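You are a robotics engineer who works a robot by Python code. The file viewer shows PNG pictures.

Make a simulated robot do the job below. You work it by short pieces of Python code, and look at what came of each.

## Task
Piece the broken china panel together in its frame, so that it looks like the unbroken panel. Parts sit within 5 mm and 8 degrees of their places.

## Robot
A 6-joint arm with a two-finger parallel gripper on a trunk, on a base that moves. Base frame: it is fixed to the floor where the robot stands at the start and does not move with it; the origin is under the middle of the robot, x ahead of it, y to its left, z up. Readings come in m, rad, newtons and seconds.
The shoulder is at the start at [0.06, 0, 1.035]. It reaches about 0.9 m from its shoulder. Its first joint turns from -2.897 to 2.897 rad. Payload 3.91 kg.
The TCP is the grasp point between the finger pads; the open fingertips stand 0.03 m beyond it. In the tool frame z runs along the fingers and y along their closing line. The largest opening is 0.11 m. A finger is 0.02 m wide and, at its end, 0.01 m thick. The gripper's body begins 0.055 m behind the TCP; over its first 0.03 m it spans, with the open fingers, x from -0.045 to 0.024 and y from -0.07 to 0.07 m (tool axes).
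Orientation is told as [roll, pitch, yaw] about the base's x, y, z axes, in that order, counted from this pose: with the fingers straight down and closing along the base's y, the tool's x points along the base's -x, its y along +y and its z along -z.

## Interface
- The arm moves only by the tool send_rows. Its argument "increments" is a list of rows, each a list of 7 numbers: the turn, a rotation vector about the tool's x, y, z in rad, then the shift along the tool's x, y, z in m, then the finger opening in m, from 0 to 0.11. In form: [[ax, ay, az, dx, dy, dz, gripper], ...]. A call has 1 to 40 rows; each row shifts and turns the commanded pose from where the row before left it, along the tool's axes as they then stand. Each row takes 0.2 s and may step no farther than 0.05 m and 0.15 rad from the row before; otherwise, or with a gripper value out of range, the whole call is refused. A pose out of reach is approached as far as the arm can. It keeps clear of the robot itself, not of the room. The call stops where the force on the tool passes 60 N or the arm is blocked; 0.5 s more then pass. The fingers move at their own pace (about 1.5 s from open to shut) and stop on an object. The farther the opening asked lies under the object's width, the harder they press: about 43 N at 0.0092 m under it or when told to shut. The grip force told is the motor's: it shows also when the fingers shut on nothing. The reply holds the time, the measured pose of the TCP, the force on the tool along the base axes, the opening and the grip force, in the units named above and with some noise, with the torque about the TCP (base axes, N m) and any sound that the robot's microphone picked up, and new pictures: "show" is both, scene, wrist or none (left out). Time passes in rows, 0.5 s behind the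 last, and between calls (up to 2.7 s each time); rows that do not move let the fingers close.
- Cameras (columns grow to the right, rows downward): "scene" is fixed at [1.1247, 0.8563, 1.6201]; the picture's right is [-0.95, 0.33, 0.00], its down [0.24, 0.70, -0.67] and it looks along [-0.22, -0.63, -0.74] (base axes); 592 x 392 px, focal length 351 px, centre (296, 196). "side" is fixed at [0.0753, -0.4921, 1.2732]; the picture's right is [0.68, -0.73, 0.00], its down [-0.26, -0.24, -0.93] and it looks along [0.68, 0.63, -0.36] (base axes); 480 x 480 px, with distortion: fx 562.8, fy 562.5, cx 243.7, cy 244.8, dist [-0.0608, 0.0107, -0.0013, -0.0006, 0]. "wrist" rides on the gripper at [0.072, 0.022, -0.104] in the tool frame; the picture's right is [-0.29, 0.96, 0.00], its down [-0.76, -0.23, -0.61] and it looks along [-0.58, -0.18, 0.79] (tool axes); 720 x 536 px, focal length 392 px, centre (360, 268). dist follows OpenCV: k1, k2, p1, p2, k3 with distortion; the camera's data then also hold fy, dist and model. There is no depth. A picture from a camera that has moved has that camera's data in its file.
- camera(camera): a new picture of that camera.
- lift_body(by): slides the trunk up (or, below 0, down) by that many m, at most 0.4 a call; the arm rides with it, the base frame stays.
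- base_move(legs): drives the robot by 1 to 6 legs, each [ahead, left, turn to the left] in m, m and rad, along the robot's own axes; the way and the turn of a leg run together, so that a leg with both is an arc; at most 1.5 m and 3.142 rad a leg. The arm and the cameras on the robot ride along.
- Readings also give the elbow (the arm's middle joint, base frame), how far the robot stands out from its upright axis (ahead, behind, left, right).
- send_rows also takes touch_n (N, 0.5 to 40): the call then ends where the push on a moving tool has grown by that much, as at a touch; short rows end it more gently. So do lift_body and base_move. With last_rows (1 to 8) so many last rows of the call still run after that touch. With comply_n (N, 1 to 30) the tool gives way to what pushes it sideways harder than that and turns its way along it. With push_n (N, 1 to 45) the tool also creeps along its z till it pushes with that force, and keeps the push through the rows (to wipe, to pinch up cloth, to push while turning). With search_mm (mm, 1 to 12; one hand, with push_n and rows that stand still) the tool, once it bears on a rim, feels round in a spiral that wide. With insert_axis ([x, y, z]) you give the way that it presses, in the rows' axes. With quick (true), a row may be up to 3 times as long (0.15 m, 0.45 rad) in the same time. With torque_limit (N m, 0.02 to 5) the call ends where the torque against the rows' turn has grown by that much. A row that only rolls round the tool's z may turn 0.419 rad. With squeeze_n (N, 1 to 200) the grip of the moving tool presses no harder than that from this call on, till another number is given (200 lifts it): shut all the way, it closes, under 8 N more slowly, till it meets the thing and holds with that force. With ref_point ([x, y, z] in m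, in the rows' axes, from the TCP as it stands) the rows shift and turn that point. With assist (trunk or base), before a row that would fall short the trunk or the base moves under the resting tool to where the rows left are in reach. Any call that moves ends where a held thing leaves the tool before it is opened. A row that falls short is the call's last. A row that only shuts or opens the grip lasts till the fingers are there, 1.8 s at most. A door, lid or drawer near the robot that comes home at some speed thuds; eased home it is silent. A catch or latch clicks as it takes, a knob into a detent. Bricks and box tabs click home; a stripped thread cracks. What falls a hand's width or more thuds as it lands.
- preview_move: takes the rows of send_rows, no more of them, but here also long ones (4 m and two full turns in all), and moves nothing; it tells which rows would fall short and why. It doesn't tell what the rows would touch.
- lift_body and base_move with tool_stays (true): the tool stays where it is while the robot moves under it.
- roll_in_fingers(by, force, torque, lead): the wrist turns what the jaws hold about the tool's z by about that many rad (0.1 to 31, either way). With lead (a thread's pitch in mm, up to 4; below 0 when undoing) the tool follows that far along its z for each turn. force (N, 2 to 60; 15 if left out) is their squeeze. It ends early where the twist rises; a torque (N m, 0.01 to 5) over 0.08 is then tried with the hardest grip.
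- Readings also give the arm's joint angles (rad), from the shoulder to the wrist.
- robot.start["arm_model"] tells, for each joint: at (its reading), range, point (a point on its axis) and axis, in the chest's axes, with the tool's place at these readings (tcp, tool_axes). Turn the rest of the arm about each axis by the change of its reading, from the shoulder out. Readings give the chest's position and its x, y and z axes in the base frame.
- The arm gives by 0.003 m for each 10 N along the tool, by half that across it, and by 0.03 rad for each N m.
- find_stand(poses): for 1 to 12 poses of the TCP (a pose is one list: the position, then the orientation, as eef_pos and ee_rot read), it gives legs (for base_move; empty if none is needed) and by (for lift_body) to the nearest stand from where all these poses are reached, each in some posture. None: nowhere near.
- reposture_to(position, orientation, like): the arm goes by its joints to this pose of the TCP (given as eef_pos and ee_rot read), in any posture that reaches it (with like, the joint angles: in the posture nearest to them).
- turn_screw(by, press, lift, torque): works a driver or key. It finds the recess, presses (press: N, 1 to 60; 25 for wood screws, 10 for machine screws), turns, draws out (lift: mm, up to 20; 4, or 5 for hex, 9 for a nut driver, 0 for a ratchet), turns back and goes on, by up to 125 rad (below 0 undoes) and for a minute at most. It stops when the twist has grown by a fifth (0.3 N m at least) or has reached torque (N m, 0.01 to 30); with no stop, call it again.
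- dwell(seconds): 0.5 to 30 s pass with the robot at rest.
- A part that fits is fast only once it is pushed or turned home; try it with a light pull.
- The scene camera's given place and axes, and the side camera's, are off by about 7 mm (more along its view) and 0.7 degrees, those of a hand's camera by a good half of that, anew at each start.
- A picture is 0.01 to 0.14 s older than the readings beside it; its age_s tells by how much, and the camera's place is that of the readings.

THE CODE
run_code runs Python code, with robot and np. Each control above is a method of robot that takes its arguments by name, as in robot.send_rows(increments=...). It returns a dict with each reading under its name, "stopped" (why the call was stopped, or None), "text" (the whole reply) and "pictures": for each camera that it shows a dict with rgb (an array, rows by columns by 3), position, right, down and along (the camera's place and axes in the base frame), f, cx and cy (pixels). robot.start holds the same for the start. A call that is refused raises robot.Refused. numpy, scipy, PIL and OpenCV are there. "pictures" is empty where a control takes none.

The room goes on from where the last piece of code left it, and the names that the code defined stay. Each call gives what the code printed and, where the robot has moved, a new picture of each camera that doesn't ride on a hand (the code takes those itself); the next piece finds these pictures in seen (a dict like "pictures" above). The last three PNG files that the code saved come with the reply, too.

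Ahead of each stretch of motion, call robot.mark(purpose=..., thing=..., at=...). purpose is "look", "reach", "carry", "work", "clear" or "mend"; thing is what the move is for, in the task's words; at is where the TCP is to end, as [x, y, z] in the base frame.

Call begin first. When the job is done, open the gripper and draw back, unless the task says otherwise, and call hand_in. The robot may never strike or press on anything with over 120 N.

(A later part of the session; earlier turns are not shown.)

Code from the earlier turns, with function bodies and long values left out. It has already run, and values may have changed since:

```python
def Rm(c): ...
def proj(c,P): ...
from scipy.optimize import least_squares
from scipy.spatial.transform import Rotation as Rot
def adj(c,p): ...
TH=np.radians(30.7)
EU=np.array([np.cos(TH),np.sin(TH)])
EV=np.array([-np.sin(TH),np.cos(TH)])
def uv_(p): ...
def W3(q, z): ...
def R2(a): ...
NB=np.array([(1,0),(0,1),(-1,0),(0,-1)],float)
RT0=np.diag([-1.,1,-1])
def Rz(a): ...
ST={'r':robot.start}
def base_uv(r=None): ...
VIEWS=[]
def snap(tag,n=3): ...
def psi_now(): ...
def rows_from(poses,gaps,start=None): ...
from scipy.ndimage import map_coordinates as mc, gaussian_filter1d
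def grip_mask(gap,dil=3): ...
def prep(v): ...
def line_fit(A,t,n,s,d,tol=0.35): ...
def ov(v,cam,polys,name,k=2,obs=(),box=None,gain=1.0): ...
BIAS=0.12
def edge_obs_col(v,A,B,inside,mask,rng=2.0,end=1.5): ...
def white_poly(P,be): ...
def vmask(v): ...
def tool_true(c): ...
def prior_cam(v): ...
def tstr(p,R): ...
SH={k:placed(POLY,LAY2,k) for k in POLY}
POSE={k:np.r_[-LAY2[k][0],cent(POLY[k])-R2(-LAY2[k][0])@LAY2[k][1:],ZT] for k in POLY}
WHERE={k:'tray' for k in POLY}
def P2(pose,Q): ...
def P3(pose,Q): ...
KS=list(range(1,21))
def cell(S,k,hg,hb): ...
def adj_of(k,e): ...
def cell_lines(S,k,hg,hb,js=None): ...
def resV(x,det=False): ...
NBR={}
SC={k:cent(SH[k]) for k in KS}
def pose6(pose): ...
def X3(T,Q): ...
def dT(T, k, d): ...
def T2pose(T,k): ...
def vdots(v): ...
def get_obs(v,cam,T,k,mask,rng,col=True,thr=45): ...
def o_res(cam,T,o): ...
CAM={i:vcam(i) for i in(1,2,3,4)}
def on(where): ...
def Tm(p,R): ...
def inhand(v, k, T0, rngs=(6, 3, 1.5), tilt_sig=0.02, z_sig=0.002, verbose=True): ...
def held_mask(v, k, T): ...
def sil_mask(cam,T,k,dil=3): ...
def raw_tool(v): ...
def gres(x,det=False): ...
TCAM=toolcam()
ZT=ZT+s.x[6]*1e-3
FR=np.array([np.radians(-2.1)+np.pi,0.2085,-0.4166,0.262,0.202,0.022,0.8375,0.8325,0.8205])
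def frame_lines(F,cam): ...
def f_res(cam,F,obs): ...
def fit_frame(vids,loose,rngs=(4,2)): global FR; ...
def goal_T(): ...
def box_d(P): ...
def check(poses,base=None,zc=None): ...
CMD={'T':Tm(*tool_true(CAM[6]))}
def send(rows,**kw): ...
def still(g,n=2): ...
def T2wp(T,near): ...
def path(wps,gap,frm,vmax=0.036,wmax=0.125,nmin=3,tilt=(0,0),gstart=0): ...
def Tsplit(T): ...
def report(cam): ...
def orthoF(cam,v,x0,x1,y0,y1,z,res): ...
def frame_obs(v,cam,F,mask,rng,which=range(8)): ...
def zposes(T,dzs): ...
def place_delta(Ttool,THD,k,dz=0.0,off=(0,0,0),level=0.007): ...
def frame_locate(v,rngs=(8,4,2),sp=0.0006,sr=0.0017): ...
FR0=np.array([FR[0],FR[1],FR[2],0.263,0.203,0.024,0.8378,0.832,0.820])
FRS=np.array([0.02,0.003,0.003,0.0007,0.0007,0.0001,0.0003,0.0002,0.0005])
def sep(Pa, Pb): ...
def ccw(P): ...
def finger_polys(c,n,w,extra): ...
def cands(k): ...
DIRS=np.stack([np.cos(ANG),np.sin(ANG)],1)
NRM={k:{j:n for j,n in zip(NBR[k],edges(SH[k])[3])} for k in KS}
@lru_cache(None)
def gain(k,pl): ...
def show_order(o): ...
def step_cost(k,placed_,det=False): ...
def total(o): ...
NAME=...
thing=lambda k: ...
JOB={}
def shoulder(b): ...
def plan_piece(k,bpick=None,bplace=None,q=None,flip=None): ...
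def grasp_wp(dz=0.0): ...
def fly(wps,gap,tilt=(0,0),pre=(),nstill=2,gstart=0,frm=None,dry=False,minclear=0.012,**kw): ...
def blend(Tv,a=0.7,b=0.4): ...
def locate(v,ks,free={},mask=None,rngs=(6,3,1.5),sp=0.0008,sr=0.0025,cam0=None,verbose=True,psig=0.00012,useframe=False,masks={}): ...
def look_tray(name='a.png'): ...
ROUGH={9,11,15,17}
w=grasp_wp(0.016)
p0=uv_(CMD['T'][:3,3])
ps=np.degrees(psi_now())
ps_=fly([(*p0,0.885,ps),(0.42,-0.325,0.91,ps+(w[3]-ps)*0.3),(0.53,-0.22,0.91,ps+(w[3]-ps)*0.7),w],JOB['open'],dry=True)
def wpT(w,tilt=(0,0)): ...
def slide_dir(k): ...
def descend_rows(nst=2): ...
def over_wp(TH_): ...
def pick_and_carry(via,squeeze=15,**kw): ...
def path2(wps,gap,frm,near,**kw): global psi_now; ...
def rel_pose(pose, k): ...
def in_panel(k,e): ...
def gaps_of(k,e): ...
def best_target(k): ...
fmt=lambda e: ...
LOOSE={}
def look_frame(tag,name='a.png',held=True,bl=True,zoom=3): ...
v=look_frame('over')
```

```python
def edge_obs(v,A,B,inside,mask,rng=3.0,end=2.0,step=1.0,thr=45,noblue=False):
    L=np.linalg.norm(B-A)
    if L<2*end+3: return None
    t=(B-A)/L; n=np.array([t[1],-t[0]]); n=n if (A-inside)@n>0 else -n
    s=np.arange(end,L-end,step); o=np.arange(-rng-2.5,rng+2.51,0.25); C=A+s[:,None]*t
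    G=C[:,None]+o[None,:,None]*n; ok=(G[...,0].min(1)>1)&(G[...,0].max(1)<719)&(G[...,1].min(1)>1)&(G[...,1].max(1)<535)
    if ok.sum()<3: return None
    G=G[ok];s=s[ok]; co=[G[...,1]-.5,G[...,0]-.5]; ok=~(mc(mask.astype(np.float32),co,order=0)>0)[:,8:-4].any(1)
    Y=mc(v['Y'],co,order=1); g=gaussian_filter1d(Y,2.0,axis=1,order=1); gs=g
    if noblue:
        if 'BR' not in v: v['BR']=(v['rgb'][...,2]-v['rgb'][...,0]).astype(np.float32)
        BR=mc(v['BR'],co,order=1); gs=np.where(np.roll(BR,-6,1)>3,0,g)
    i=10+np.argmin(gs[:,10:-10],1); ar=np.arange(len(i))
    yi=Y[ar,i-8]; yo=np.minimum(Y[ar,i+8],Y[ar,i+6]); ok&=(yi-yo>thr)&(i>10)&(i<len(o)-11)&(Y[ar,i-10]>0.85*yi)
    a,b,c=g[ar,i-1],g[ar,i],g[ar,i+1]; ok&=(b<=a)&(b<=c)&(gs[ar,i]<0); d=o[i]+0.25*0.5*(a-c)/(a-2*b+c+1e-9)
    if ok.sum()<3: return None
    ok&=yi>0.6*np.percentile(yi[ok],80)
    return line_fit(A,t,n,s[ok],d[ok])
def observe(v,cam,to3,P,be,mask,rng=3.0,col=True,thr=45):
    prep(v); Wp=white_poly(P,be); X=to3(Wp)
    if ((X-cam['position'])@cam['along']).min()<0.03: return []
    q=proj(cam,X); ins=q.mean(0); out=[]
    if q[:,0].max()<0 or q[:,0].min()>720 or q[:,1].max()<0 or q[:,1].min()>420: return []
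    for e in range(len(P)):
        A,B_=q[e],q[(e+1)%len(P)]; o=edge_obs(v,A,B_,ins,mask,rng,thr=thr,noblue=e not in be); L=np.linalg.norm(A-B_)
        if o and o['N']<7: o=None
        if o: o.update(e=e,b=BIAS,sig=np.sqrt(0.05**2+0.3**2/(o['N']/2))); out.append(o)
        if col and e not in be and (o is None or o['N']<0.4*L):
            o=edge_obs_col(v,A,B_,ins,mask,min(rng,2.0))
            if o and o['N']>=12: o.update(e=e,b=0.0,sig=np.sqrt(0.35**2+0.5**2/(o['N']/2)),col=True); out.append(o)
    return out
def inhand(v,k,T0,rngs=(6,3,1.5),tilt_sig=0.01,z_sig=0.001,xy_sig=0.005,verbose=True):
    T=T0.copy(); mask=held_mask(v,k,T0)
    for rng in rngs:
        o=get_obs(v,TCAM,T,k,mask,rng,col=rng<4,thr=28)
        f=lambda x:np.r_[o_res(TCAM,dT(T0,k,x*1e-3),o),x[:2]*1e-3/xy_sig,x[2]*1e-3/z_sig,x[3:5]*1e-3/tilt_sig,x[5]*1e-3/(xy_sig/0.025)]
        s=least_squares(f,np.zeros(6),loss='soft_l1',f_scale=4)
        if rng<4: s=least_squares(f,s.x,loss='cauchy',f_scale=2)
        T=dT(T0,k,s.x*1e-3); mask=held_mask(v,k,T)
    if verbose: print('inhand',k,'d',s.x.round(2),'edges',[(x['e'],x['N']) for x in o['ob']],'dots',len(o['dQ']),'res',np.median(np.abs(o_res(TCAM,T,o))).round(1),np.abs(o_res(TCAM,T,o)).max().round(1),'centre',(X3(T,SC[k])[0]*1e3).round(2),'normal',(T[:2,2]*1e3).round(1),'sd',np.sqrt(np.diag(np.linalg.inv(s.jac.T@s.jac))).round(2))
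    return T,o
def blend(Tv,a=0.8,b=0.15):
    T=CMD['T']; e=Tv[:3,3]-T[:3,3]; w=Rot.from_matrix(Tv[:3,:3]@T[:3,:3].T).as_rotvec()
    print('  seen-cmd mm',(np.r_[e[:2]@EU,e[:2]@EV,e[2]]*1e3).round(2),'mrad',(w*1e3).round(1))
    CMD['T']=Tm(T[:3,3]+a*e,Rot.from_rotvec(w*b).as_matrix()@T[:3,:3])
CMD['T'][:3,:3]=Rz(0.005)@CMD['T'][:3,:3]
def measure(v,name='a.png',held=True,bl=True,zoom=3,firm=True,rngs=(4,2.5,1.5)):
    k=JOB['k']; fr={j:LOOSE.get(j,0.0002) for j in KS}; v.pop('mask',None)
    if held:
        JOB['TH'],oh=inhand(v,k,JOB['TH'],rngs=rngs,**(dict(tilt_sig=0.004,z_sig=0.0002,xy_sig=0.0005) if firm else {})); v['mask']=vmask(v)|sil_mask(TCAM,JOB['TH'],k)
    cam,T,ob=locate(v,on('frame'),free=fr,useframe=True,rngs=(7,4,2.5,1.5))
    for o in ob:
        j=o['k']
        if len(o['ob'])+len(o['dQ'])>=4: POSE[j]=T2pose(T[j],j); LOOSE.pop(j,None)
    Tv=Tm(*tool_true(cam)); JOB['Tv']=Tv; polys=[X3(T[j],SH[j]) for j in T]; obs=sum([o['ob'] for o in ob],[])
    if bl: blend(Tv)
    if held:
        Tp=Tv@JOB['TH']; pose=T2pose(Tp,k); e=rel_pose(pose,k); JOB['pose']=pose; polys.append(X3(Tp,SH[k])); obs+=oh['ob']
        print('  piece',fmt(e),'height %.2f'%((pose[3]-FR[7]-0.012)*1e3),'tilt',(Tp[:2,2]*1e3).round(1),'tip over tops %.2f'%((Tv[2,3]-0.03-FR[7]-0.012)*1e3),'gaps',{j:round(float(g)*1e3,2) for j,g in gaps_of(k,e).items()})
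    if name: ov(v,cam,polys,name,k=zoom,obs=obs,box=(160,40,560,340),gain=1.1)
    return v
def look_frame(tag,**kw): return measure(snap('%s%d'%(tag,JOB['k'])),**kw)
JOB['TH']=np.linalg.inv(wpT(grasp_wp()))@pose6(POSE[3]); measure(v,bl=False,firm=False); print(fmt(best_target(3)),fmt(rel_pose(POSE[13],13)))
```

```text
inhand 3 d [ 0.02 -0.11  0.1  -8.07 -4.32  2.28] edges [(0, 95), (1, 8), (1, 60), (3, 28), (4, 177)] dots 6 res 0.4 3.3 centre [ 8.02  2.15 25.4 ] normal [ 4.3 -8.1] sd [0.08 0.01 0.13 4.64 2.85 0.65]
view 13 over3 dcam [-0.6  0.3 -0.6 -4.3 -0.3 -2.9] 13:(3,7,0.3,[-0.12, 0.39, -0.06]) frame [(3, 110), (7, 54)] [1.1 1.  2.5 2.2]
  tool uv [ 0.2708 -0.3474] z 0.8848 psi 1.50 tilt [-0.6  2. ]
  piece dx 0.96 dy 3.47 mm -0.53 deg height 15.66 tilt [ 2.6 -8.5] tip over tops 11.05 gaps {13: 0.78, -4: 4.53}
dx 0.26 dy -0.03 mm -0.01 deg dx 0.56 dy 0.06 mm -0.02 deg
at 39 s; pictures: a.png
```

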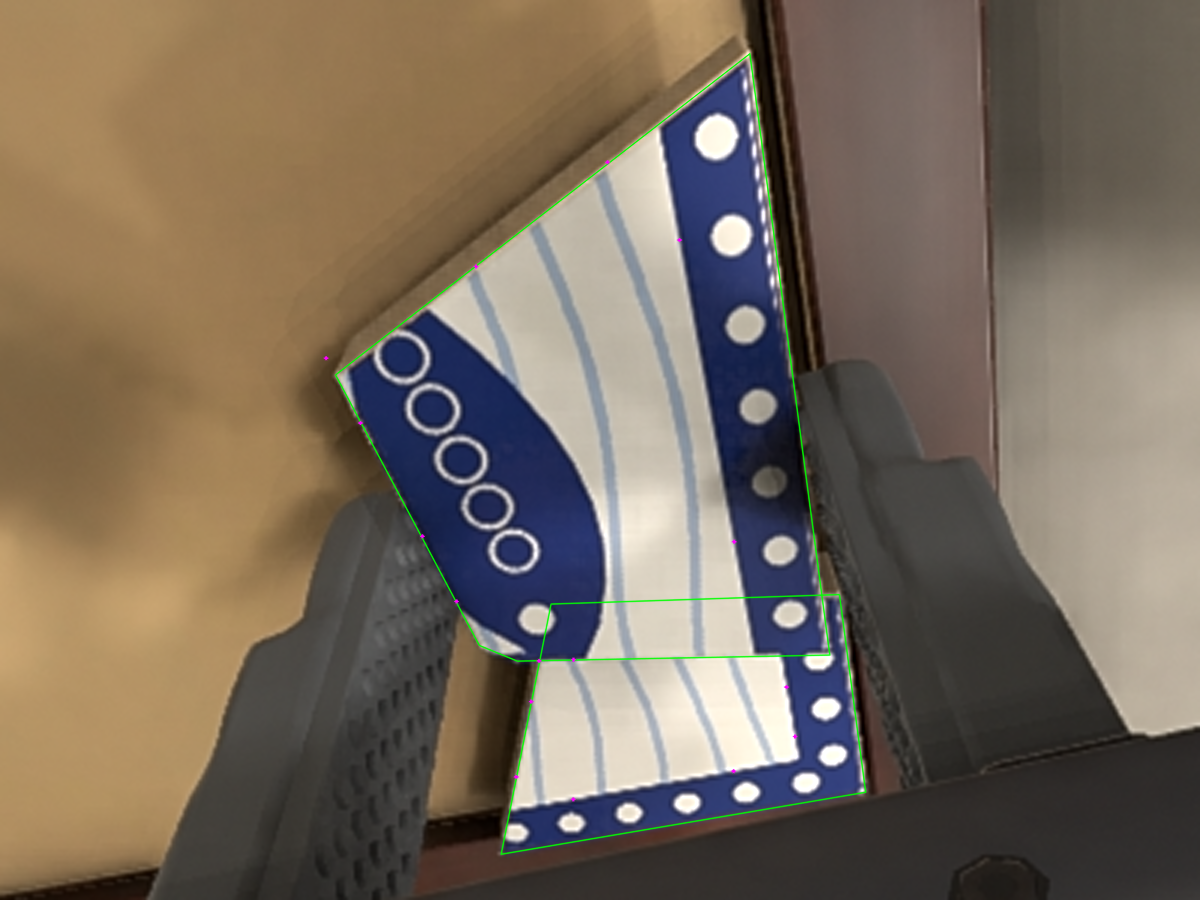

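```python
RR=0.001
def frame_lines(F,cam,core=False):
    out=[]; cl=(uv_(cam['position'])-F[1:3])@R2(F[0]); r=RR if core else 0
    for j in range(4):
        n=NB[j]; t=np.array([-n[1],n[0]]); h_,l=F[3+j%2]/2,F[4-j%2]/2
        for outer in(0,1):
            d=h_+outer*F[5]; ll=l+outer*F[5]-0.004; see_in=cl@n<d; d+=-r if outer else r
            z=(F[6]-r if see_in else F[8]+r) if outer else (F[7]+r if see_in else F[6]-r)
            out.append((W3(np.array([n*d-t*ll,n*d+t*ll])@R2(F[0]).T+F[1:3],z),W3((n*(d+(0.01 if outer else -0.01)))@R2(F[0]).T+F[1:3],z)))
    return out
def f_res(cam,F,obs):
    if not obs: return np.zeros(0)
    L=frame_lines(F,cam,True); r=[]; R=Rm(cam)
    for o in obs:
        X=L[o['e']][0]-cam['position']; t=X[1]-X[0]; t/=np.linalg.norm(t); dist=np.linalg.norm(np.cross(X[0],t))
        nn=R@np.cross(X[0],X[1]); nn/=np.linalg.norm(nn); nn*=np.sign(nn[:2]@o['n']); d=np.c_[o['pts']-[360,268],[391.8,391.8]]
        perp=np.linalg.norm(np.cross(d,R@t),axis=1); k=1/np.hypot(nn[0],nn[1])
        r+=list(((d@nn+perp*RR/dist)*k-BIAS)/o['sig'])
    return np.array(r)
for i in(11,13): VIEWS[i]['placed']=[13]
def joint_frame(vids,tight=(1,2,3),rng=2.5):
    global FR
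    ob={};fo={}
    for i in vids:
        v=VIEWS[i]; m=v.get('mask_f',vmask(v)); fo[i]=frame_obs(v,CAM[i],FR,m,rng)
        ob[i]=[o for o in(get_obs(v,CAM[i],pose6(POSE[k]),k,(grip_mask(v['r']['finger_gap'],2) if i==11 else m),2.0,thr=35) for k in v.get('placed',[])) if o]
    kk=sorted({o['k'] for i in vids for o in ob[i]}); c0={i:(CAM[i] if i in tight else prior_cam(VIEWS[i])) for i in vids}; nv=len(vids)
    S6={i:np.r_[[0.0007]*3,[0.002]*3]*(0.15 if i in tight else 1) for i in vids}
    def unpack(x):
        F=FR0+x[:9]*FRS; T={k:dT(pose6(np.r_[POSE[k][:3],F[7]+0.012]),k,1e-3*np.array([x[9+6*nv+3*j],x[10+6*nv+3*j],0,0,0,x[11+6*nv+3*j]/0.03])) for j,k in enumerate(kk)}
        return F,T,{i:adj(c0[i],x[9+6*a:15+6*a]*S6[i]) for a,i in enumerate(vids)}
    def f(x):
        F,T,cs=unpack(x); r=[x[:9+6*nv],x[9+6*nv:]/2]
        for i in vids: r+=[f_res(cs[i],F,fo[i])]+[o_res(cs[i],T[o['k']],o) for o in ob[i]]
        return np.concatenate(r)
    s=least_squares(f,np.zeros(9+6*nv+3*len(kk)),loss='soft_l1',f_scale=2,max_nfev=15); FR,T,cs=unpack(s.x)
    print('frame',np.degrees(FR[0]).round(2),(FR[1:]*1e3).round(2),'sd',(np.sqrt(np.diag(np.linalg.inv(s.jac.T@s.jac)))[:9]*FRS*1e3).round(2),'cost',round(s.cost,1))
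    for a,i in enumerate(vids):
        print(i,[o['e'] for o in fo[i]],f_res(cs[i],FR,fo[i]).round(1),s.x[9+6*a:15+6*a].round(1))
        if i not in tight: CAM[i]=cs[i]
    for k in kk: POSE[k]=T2pose(T[k],k)
    for k in on('frame'): POSE[k][3]=FR[7]+0.012
    print({k:fmt(rel_pose(POSE[k],k)) for k in kk})
FR0=np.array([FR[0],FR[1],FR[2],0.263,0.203,0.024,0.838,0.832,0.820]); FRS=np.array([0.02,0.003,0.003,0.001,0.001,0.0003,0.0005,0.0003,0.0005])
joint_frame([0,1,2,3,8,9,10,11,13])
measure(VIEWS[13],bl=False,name=None); print(fmt(best_target(3)))
```

```text
frame 178.17 [ 208.4  -417.5   261.99  201.68   23.92  837.47  832.04  819.29] sd [0.97 0.23 0.34 0.44 0.46 0.21 0.36 0.22 0.4 ] cost 62.1
0 [0, 1, 2, 3] [-0.   0.  -0.1 -0.2 -1.5 -1.4 -0.2 -0.4] [ 0.6 -0.3  0.4 -0.3 -1.  -0.3]
1 [0, 1, 4, 5] [-1.3 -1.1 -0.3 -0.2 -1.3 -1.3  0.3  0. ] [-0.  -0.   0.  -0.1  0.  -0. ]
2 [2, 3, 4, 5, 6, 7] [-1.8 -1.7 -0.6 -0.8  0.   0.1 -0.9 -1.4 -0.3 -0.1  0.3 -0.3] [-0.2 -0.1  0.1 -0.2  0.2 -0.2]
3 [4, 5, 6] [ 0.   0.3 -0.1 -1.4 -0.4 -0.5] [-0.3 -0.1  0.1 -0.2  0.2 -0.2]
8 [0, 5, 6, 7] [-2.1 -2.   0.7 -0.4 -0.   0.3  0.6 -0.6] [ 0.2  0.2  0.7 -0.3  0.2  0.3]
9 [0, 5, 6, 7] [-1.6 -1.6  0.6 -0.3 -0.1  0.1  0.3 -0.3] [0.4 1.  0.7 0.  0.1 0.3]
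10 [5, 6, 7] [ 2.5  1.9  0.1  0.3  0.3 -0.4] [ 1.5  0.6  0.3  0.2 -0.6  0.5]
11 [5, 6, 7] [ 0.5 -0.3  0.3  0.5 -1.2 -1.6] [ 1.7  0.9  0.1  0.  -0.5  0.5]
13 [2, 3, 4, 6, 7] [-2.5 -2.4 -0.1 -0.1 -1.4 -1.4 -1.2 -1.2  1.7  1.5] [-1.  -0.8 -0.4 -0.8  0.4 -0.6]
{13: 'dx 0.79 dy 0.27 mm -0.06 deg'}
inhand 3 d [ 0.   -0.    0.   -0.62 -0.03 -0.02] edges [(0, 95), (1, 8), (1, 59), (3, 28), (4, 177)] dots 6 res 0.4 3.3 centre [ 8.02  2.15 25.4 ] normal [ 4.4 -8.7] sd [0.05 0.01 0.1  3.01 2.04 0.64]
view 13 over3 dcam [-0.7 -0.2 -0.5 -2.1 -0.2 -1.3] 13:(3,7,0.6,[-0.04, 0.17, -0.01]) frame [(3, 110), (7, 63)] [0.3 0.1 1.  0.8]
  tool uv [ 0.2705 -0.3475] z 0.8850 psi 1.59 tilt [1.5 2. ]
  piece dx 1.10 dy 3.58 mm -0.51 deg height 15.53 tilt [  3.  -11.2] tip over tops 10.92 gaps {13: 0.75, -4: 4.65}
dx 0.38 dy -0.07 mm -0.08 deg
at 39 s; pictures: none, as the robot has not moved
```

```python
def lower(bias=(0,0),clear=0.0009,offs=0.0022):
    k=JOB['k']; e=best_target(k); e[:2]+=bias; JOB['e']=e; d=slide_dir(k)*offs; Tv=JOB['Tv']; TH_=JOB['TH']
    depth=0.03-X3(TH_,SC[k])[0,2]; h0=JOB['pose'][3]-FR[7]-0.012
    rimsafe=all(d@NRM[k][j]<0.0003 for j in NBR[k] if j<0)
    if JOB['drop']:
        hf=depth+clear; prof=[(0.0135,1),(0.0115,1),(0.0095,1),(0.008,0.5),(0.0072,0.1),(0.0066,0),(hf+0.0007,0),(hf,0)] if not rimsafe else [(0.0135,1),(0.0115,1),(0.0095,1),(0.008,0.7),(0.0068,0.3),(hf+0.0007,0),(hf,0)]
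    else:
        prof=[(0.013,1),(0.0095,1),(0.0075,0.4),(0.0065,0),(0.004,0),(0.002,0)] if not rimsafe else [(0.013,1),(0.0095,1),(0.0065,0.7),(0.004,0.3),(0.0022,0)]
        prof+=[(0.0012,0),(0.0005,0),(-0.0001,0),(-0.0007,0),(-0.0013,0),(-0.0019,0)]
    prof=[(min(h0,0.0155),1)]+prof
    poses=[Tsplit(place_delta(Tv,TH_,k,dz=h_,off=(*(e[:2]+d*f),e[2]),level=0.016)) for h_,f in prof]
    rows=rows_from(poses,[0.0]*len(poses),Tsplit(Tv))+(still(0.0,2) if JOB['drop'] else [])
    assert np.abs(np.array(rows)[:,3:6]).max()<0.008 and np.abs(np.array(rows)[:,:3]).max()<0.12
    print('target',fmt(e),'depth %.2f'%(depth*1e3),'slide',(d*1e3).round(1),rimsafe); return send(rows,touch_n=3)
r=lower(); v=look_frame('down')
```

```text
target dx 0.38 dy -0.07 mm -0.08 deg depth 4.60 slide [1.7 1.4] True
t 41.6 stop None tcp [ 0.2715 -0.3437] 0.8695 rot [ 0.002 -0.001  0.573] F [0.1, -0.6, 2.6] gap 0.0484 12.3 base [ 0.3305  0.3129 -1.5698] chest 1.1467 
inhand 3 d [-0.01  0.   -0.01  1.98  1.16 -0.03] edges [(0, 98), (1, 10), (1, 67), (3, 54), (4, 177)] dots 6 res 0.5 3.3 centre [ 8.01  2.15 25.4 ] normal [ 3.2 -6.7] sd [0.05 0.01 0.1  2.77 1.85 0.64]
view 14 down3 dcam [-1.1  0.1 -0.1 -1.2  0.3 -1.3] 13:(2,2,0.5,) frame [(3, 53), (7, 35)] [0.4 0.2 1.1 0.3]
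  tool uv [ 0.2713 -0.3433] z 0.8692 psi 2.08 tilt [1.7 1.4]
  seen-cmd mm [-0.07  0.58  1.75] mrad [ 1.6  0.9 -5.8]
  piece dx 0.45 dy -0.52 mm -0.01 deg height -0.23 tilt [ 2.4 -9.1] tip over tops -4.84 gaps {13: 1.09, -4: 0.89}
at 42 s; pictures: scene, side, a.png
```

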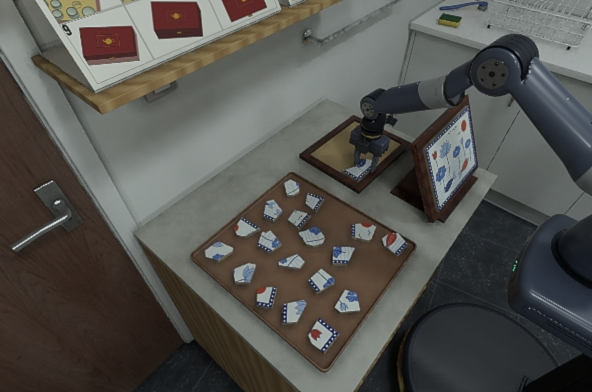

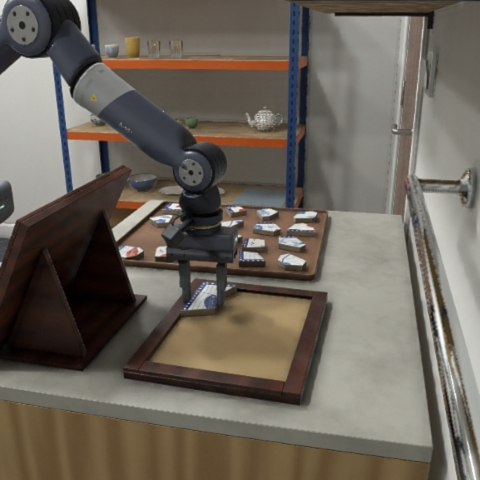

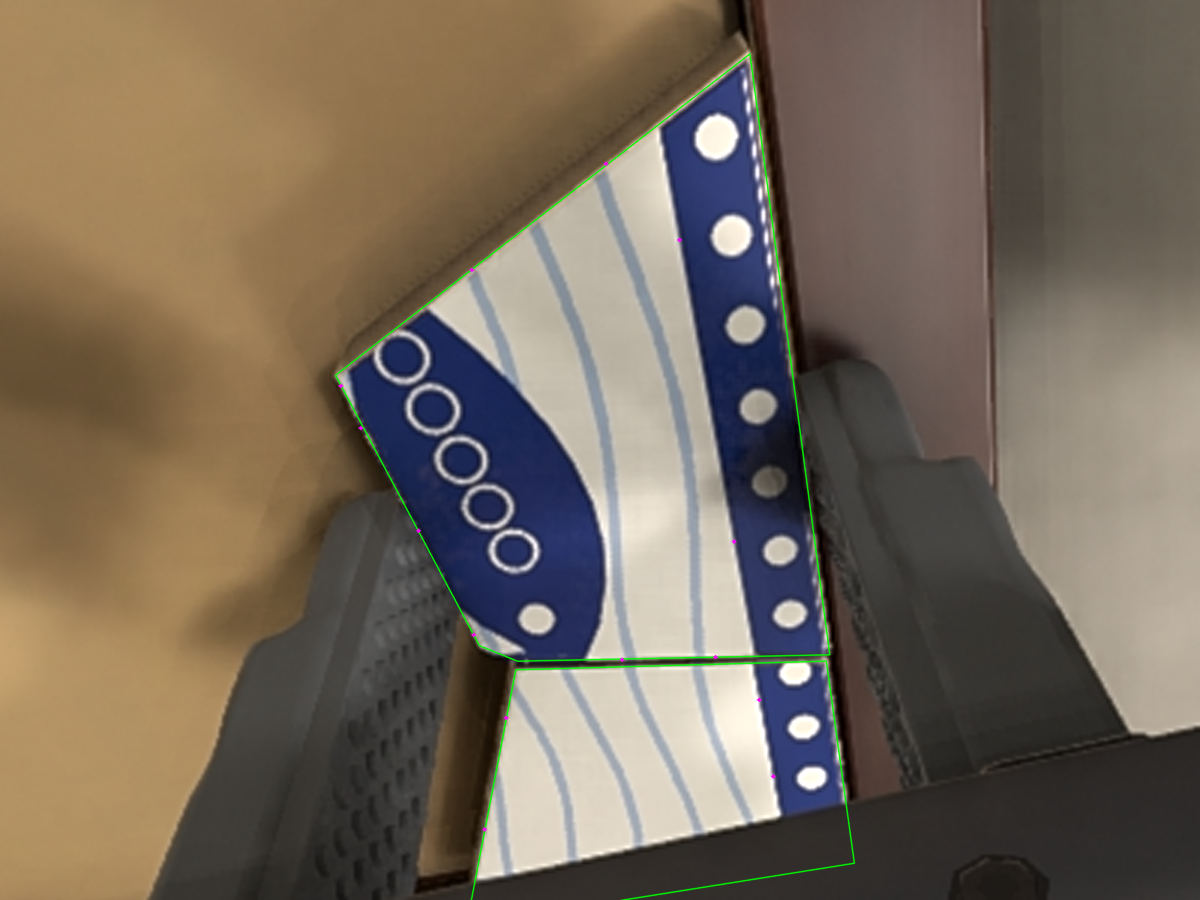

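```python
CMD['T'][2,3]-=0.0014
def release(look=False):
    k=JOB['k']; r=ST['r']; op=round(r['finger_gap']+(0.006 if JOB['drop'] else 0.0055),4); up=0 if JOB['drop'] else max(0,r['ft_force'][2]+0.3)/2.2*1e-3
    p=CMD['T'][:3,3]; robot.mark(purpose='clear',thing=thing(k),at=[p[0],p[1],p[2]+0.02])
    rows=([[0,0,0,0,0,-up,0.0]] if up>0.0003 else [])+still(op,2 if JOB['drop'] else 1)
    POSE[k]=JOB['pose'].copy(); POSE[k][3]=FR[7]+0.012; WHERE[k]='frame'; LOOSE[k]=0.0007 if JOB['drop'] else 0.0004
    return rows,op
def let_go():
    rows,op=release(); rows+=[[0,0,0,0,0,-d,op] for d in(0.003,0.008,0.008)]; return send(rows)
def reach(k,via,**kw):
    plan_piece(k,**kw); w=grasp_wp(0.016); ps=np.degrees(psi_now()); robot.mark(purpose='reach',thing=thing(k),at=list(W3(w[:2],w[2]-0.016)))
    return fly([(a,b,c,ps+(w[3]-ps)*f) for a,b,c,f in via]+[w],JOB['open'])
r=let_go(); r=reach(7,[(0.42,-0.325,0.905,0.45),(0.53,-0.245,0.902,0.8)]); v=look_tray()
```

```text
t 43.4 stop None tcp [ 0.272  -0.3425] 0.8897 rot [0.003 0.001 0.583] F [0.4, -0.7, -0.2] gap 0.0534 0.0 base [ 0.3305  0.3129 -1.5698] chest 1.1467 
7 w2-4(3) w 50.8 free pick [ 0.596 -0.209] reach 0.533 place [ 0.313 -0.405] reach 0.658 
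  opts [[1366.0, 0.0, -231.0, -270.0, 171.0, 179.0], [98.0, 180.0, -51.0, -90.0, -9.0, -1.0]]
  check: ik err 0.0000 hand 0.039 arm 0.061 elbow 0.92 q7 1.65
t 47.1 stop None tcp [ 0.5959 -0.2096] 0.8801 rot [-0.002 -0.002 -0.352] F [0.6, -1.5, 0.3] gap 0.0634 0.1 base [ 0.3305  0.3129 -1.5698] chest 1.1453 
view 15 pre7 dcam [1.  1.  0.  0.9 2.4 1.1] 2:(3,0,0.6,) 6:(6,1,1.1,[-0.21, -0.04, -0.05]) 7:(6,3,0.7,) 8:(4,4,0.6,) 12:(2,0,0.7,) 18:(2,8,0.3,) frame [] []
  tool uv [ 0.597  -0.2082] z 0.8797 psi -50.89 tilt [-2.3  1.5]
  seen-cmd mm [1.23 0.81 1.01] mrad [-2.3  1.5  2.2]
at 47 s; pictures: scene, side, a.png
```

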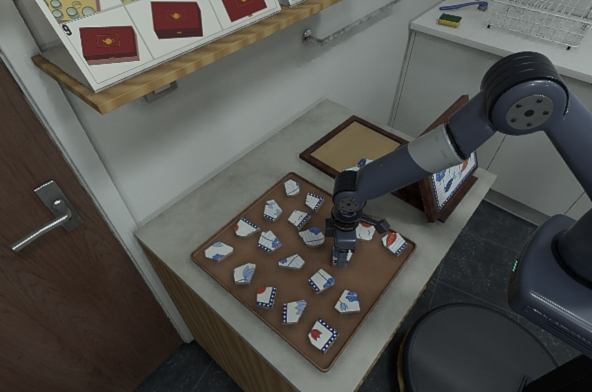

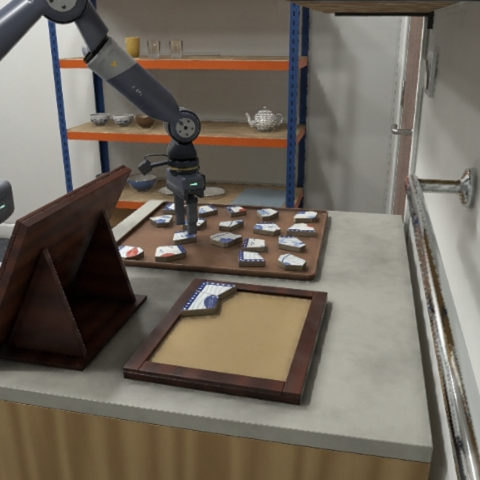

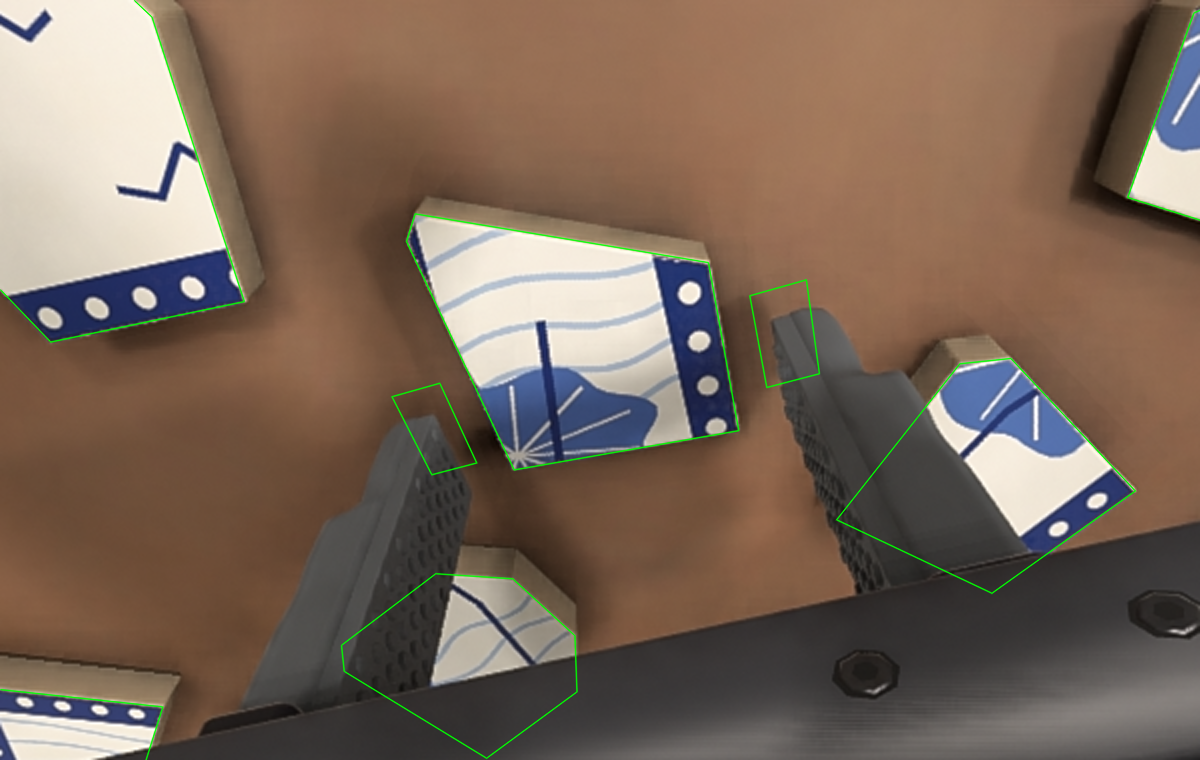

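```python
def grip(squeeze=15):
    k=JOB['k']; rows,Tg=descend_rows(); TH_=np.linalg.inv(Tg)@pose6(POSE[k])
    robot.mark(purpose='reach',thing=thing(k),at=list(Tg[:3,3])); r=send(rows,squeeze_n=squeeze)
    assert r['stopped'] is None and abs(r['finger_gap']-JOB['q']['w'])<0.004,'grip'
    v=snap('grip%d'%k); JOB['TH'],o=inhand(v,k,TH_,rngs=(10,6,3,1.5),tilt_sig=0.005); WHERE[k]='hand'
    ov(v,TCAM,[X3(JOB['TH'],SH[k])],'b.png',k=2,obs=o['ob'],box=(200,60,520,340))
    d=0.03-X3(JOB['TH'],SC[k])[0,2]; print('  depth %.2f'%(d*1e3)); assert 0.0028<d<0.0062 and np.median(np.abs(o_res(TCAM,JOB['TH'],o)))<1.5,'in-hand'
def carry(via,lift=0.022):
    k=JOB['k']; w,tl=over_wp(JOB['TH']); p=CMD['T'][:3,3]; ps=np.degrees(psi_now()); tl=tl*0.5
    robot.mark(purpose='carry',thing=thing(k),at=list(W3(w[:2],w[2]-0.0165)))
    return fly(([(*uv_(p),p[2]+lift,ps)] if lift else [])+[(a,b,c,ps+(w[3]-ps)*f) for a,b,c,f in via]+[w],0.0,tilt=tl)
grip(); r=carry([(0.52,-0.275,0.903,0.3),(0.41,-0.36,0.903,0.7)]); v=look_frame('over')
```

```text
t 49.9 stop None tcp [ 0.5956 -0.2091] 0.8631 rot [-0.004  0.    -0.352] F [-0.4, -0.6, -0.5] gap 0.0504 12.7 base [ 0.3304  0.313  -1.5698] chest 1.1453 
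inhand 7 d [-0.67 -0.18  0.45  4.51 -1.31  2.95] edges [(0, 108), (2, 43), (2, 32), (3, 24), (3, 51), (4, 94)] dots 3 res 0.6 3.1 centre [ 7.33 -2.1  25.75] normal [1.3 4.5] sd [0.1  0.02 0.13 4.81 2.36 1.59]
  depth 4.25
  check: ik err 0.0000 hand 0.076 arm 0.053 elbow 0.51 q7 0.16
t 53.6 stop None tcp [ 0.3133 -0.4077] 0.8863 rot [ 0.007  0.002 -1.032] F [0.7, -0.7, -1.0] gap 0.0504 12.4 base [ 0.3304  0.313  -1.5698] chest 1.1447 
inhand 7 d [-0.04 -0.    0.11  1.45  1.59  0.87] edges [(0, 106), (2, 42), (2, 31), (3, 28), (3, 43), (4, 96)] dots 3 res 0.8 2.4 centre [ 7.29 -2.1  25.86] normal [-0.3  6. ] sd [0.07 0.02 0.1  3.47 2.26 1.49]
view 17 over7 dcam [ 0.4  0.7  0.  -2.3 -1.7  1. ] 3:(5,2,1.2,[0.07, 0.3, 0.2]) 13:(3,3,0.7,[0.16, -0.01, 0.08]) frame [(5, 169)] [0.9 1. ]
  tool uv [ 0.3139 -0.4076] z 0.8864 psi -89.75 tilt [ 2.5 -5.6]
  seen-cmd mm [ 0.11 -0.54  0.13] mrad [ 0.7 -4.   3.3]
  piece dx -0.79 dy 3.05 mm 0.14 deg height 16.50 tilt [-0.4  0.3] tip over tops 12.38 gaps {13: 3.43, 3: 4.49, -3: 0.72}
at 54 s; pictures: scene, side, b.png, a.png
```

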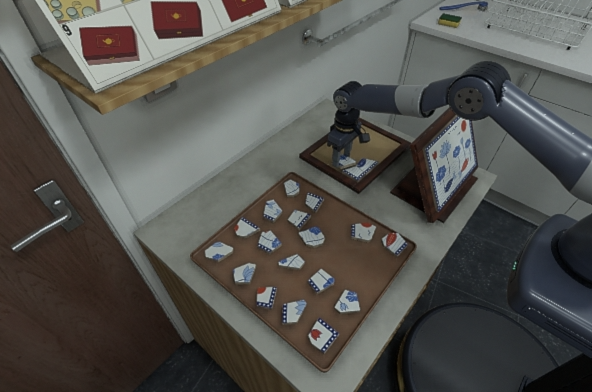

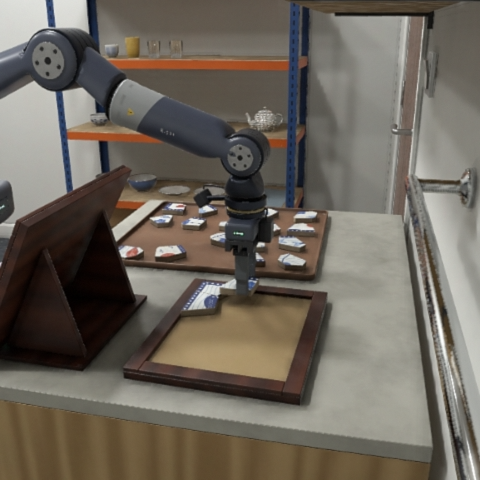

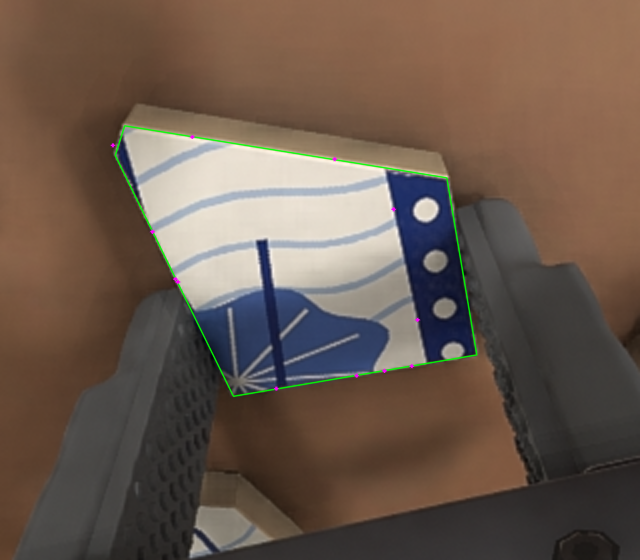

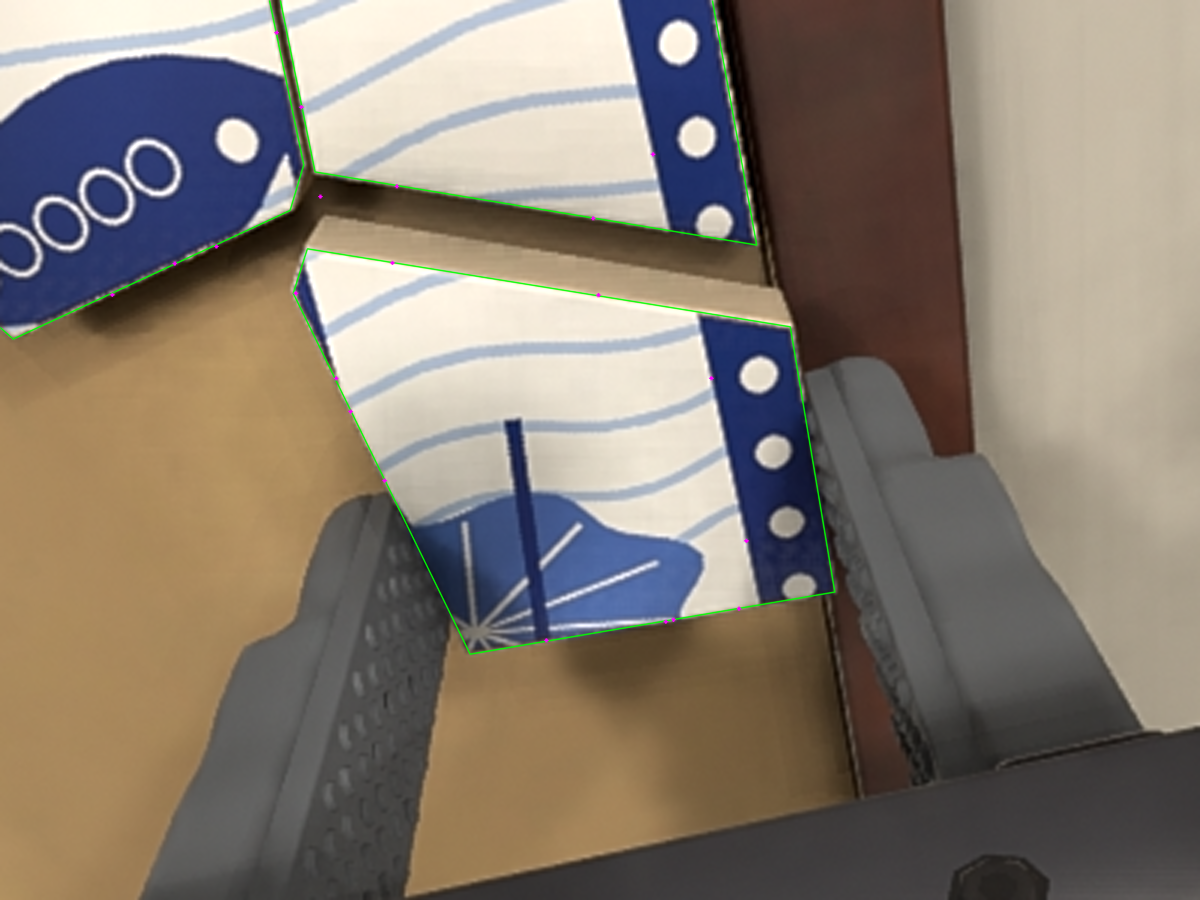

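```python
def down(**kw):
    r=lower(**kw); z=CMD['T'][2,3]; v=look_frame('down')
    CMD['T'][2,3]=JOB['Tv'][2,3]-(0 if r['stopped'] else max(0,r['ft_force'][2]+0.6)/2.2*1e-3); return r
r=down()
```

```text
target dx 0.19 dy -0.05 mm 0.27 deg depth 4.14 slide [-0.6  2.1] False
t 57.0 stop stopped in row 13: the force on the tool changed by as much as was asked; the commanded pose now lies on the row's line, as far along as the tool got tcp [ 0.3136 -0.4052] 0.8705 rot [ 0.005  0.002 -1.032] F [0.4, 0.6, 0.1] gap 0.0504 12.9 base [ 0.3305  0.3129 -1.5698] chest 1.1447 
inhand 7 d [ 0.    0.   -0.02  1.41 -0.    0.37] edges [(0, 124), (2, 45), (2, 25), (3, 27), (3, 37), (4, 97)] dots 3 res 0.8 2.6 centre [ 7.29 -2.1  25.83] normal [-0.3  7.4] sd [0.06 0.02 0.09 3.51 2.54 1.36]
view 18 down7 dcam [ 0.2  0.9 -0.8 -5.1 -2.1  1.2] 3:(5,3,1.0,) 13:(2,3,0.6,) frame [(5, 181)] [0.9 0.9]
  tool uv [ 0.3133 -0.4045] z 0.8699 psi -89.76 tilt [-1.8 -4.7]
  seen-cmd mm [ 0.35 -0.17  1.9 ] mrad [-3.6 -2.5  0.3]
  piece dx -0.03 dy 0.05 mm 0.10 deg height -0.01 tilt [1.8 5.3] tip over tops -4.14 gaps {13: 1.12, 3: 1.9, -3: 1.5}
at 57 s; pictures: scene, side, a.png
```

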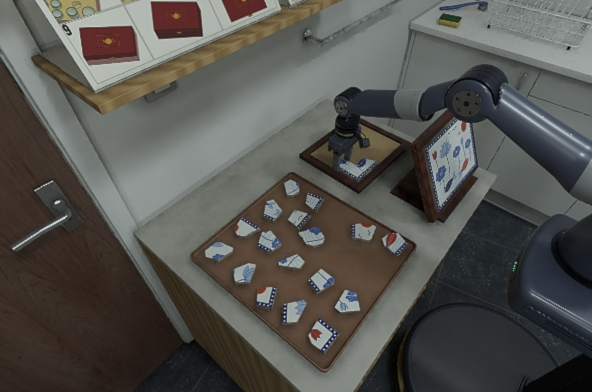

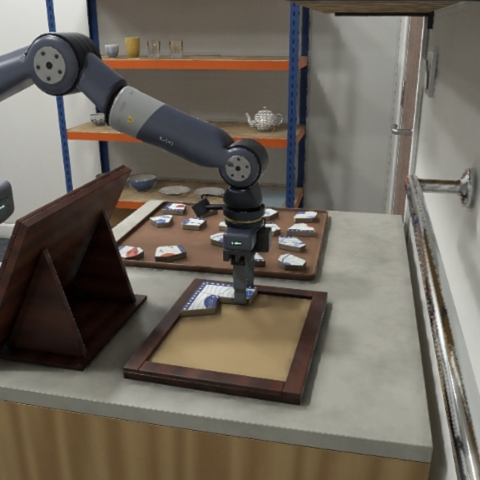

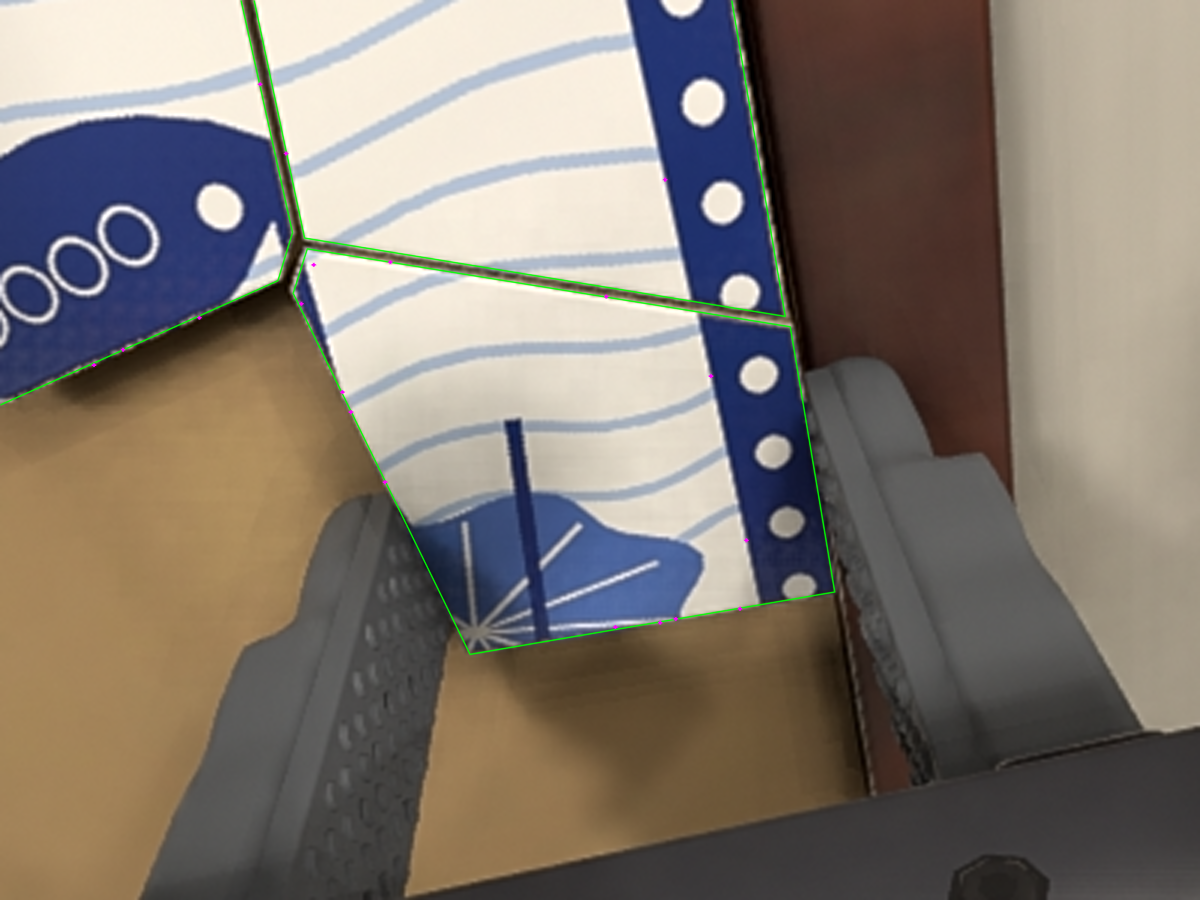

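```python
r=let_go(); r=reach(12,[(0.43,-0.365,0.90,0.45)]); v=look_tray()
```

```text
t 58.3 stop None tcp [ 0.3132 -0.404 ] 0.8894 rot [ 0.005  0.002 -1.032] F [-0.4, 0.2, -0.4] gap 0.0556 0.1 base [ 0.3304  0.313  -1.5698] chest 1.1447 
12 w2-5(8) w 62.4 free pick [ 0.589 -0.291] reach 0.602 place [ 0.255 -0.407] reach 0.665 
  opts [[1402.0, 0.0, 109.0, -135.0, -174.0, 38.0], [228.0, 180.0, -71.0, 45.0, 6.0, -142.0]]
  check: ik err 0.0000 hand 0.085 arm 0.059 elbow 0.56 q7 0.11
t 61.7 stop None tcp [ 0.5879 -0.2913] 0.8784 rot [ 0.     0.002 -0.709] F [0.4, 0.7, 0.6] gap 0.0754 0.1 base [ 0.3305  0.3129 -1.5698] chest 1.1443 
view 19 pre12 dcam [ 0.2  1.1 -0.6  0.4 -0.7  1. ] 6:(1,0,0.1,) 8:(2,1,1.6,) 10:(4,0,0.5,) 12:(8,0,0.6,) 16:(2,4,1.0,) 18:(2,4,0.4,) frame [] []
  tool uv [ 0.5889 -0.2903] z 0.8777 psi -71.20 tilt [ 2.5 -0.1]
  seen-cmd mm [ 0.23  0.62 -0.99] mrad [ 2.5 -0.1 -1.9]
at 62 s; pictures: scene, side, a.png
```

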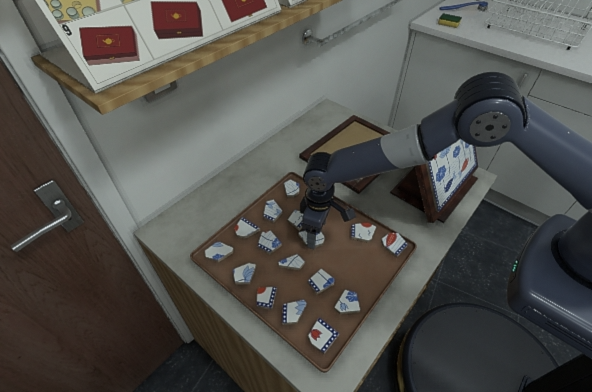

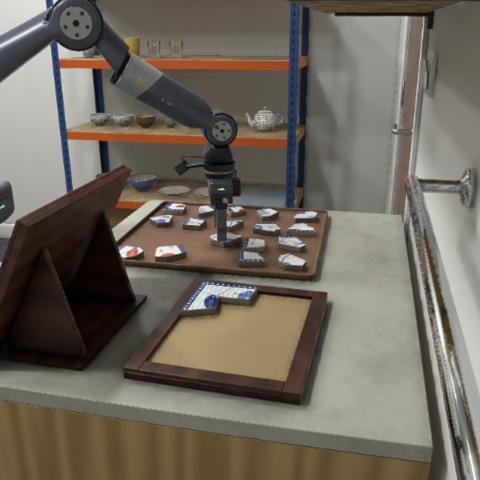

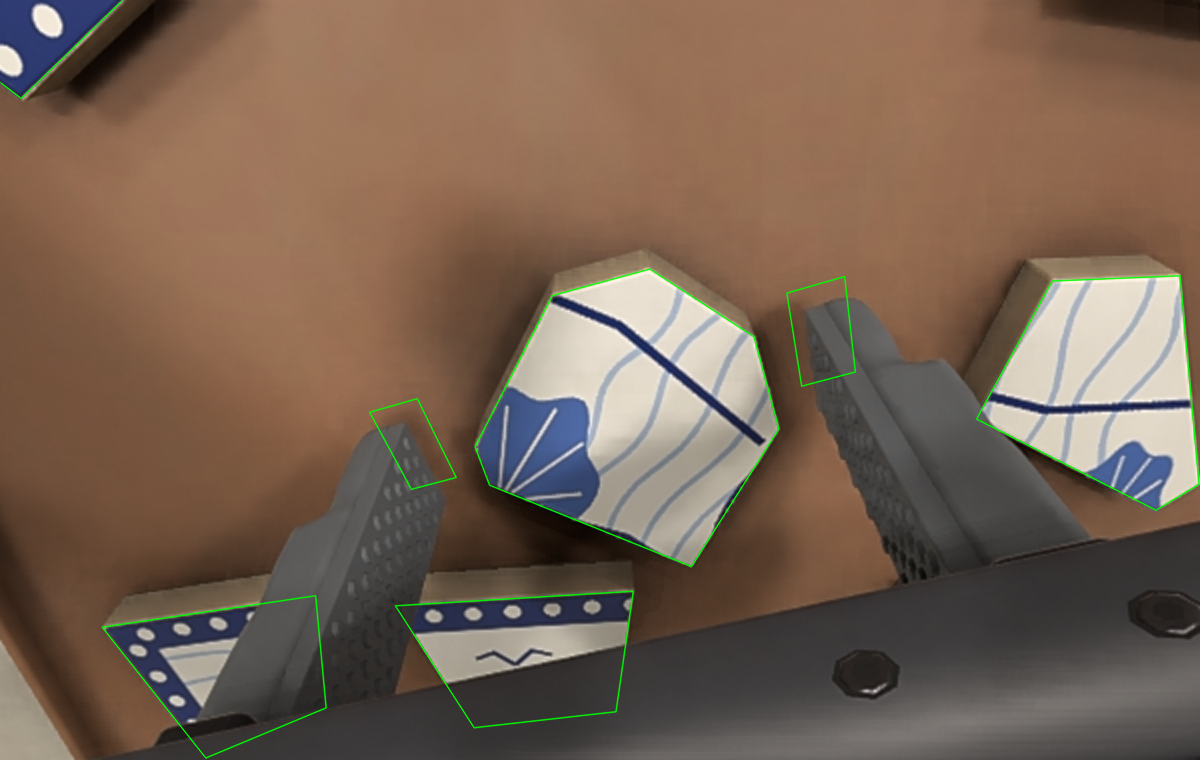

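```python
grip(); r=carry([(0.43,-0.365,0.902,0.5)]); v=look_frame('over')
```

```text
t 64.4 stop None tcp [ 0.5886 -0.2916] 0.8626 rot [-0.002  0.004 -0.709] F [0.1, 0.3, 0.1] gap 0.0619 11.8 base [ 0.3304  0.313  -1.5698] chest 1.1443 
inhand 12 d [-0.74 -0.16  0.37 -4.2  -2.8  -4.89] edges [(0, 40), (1, 49), (3, 25), (3, 42), (4, 43), (5, 39), (6, 51)] dots 0 res 0.8 4.5 centre [-10.74   2.26  25.67] normal [ 2.8 -4.2] sd [0.11 0.03 0.2  3.48 3.06 1.73]
  depth 4.33
  check: ik err 0.0000 hand 0.081 arm 0.048 elbow 0.45 q7 2.47
t 69.6 stop None tcp [ 0.2515 -0.4106] 0.8868 rot [0.002 0.    1.318] F [0.0, 0.6, -0.9] gap 0.0619 12.6 base [ 0.3304  0.313  -1.5698] chest 1.1441 
inhand 12 d [-0.29  0.05  0.33  1.79  2.24 -1.04] edges [(0, 43), (1, 47), (2, 22), (3, 10), (3, 35), (4, 24), (5, 18), (6, 58)] dots 0 res 0.7 6.5 centre [-11.03   2.31  25.99] normal [ 0.6 -2.4] sd [0.08 0.03 0.16 2.68 2.83 2.09]
view 21 over12 dcam [ 0.3 -0.8  1.2 -1.8 -0.2 -1.3] 3:(2,0,0.2,[-0.29, -0.07, -0.05]) 7:(2,1,0.1,[0.37, 0.17, 0.16]) 13:(2,0,0.3,[0.2, 0.38, 0.12]) frame [(5, 177), (7, 100)] [1.6 1.  0.7 1.1]
  tool uv [ 0.2507 -0.4109] z 0.8878 psi 44.69 tilt [-1.9  1.7]
  seen-cmd mm [-1.82 -1.42  1.57] mrad [-0.1  3.4 -5.8]
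  piece dx 3.26 dy 3.07 mm -0.27 deg height 17.75 tilt [3.9 0.8] tip over tops 13.77 gaps {7: 4.57, 3: 4.46}
at 70 s; pictures: scene, side, b.png, a.png
```

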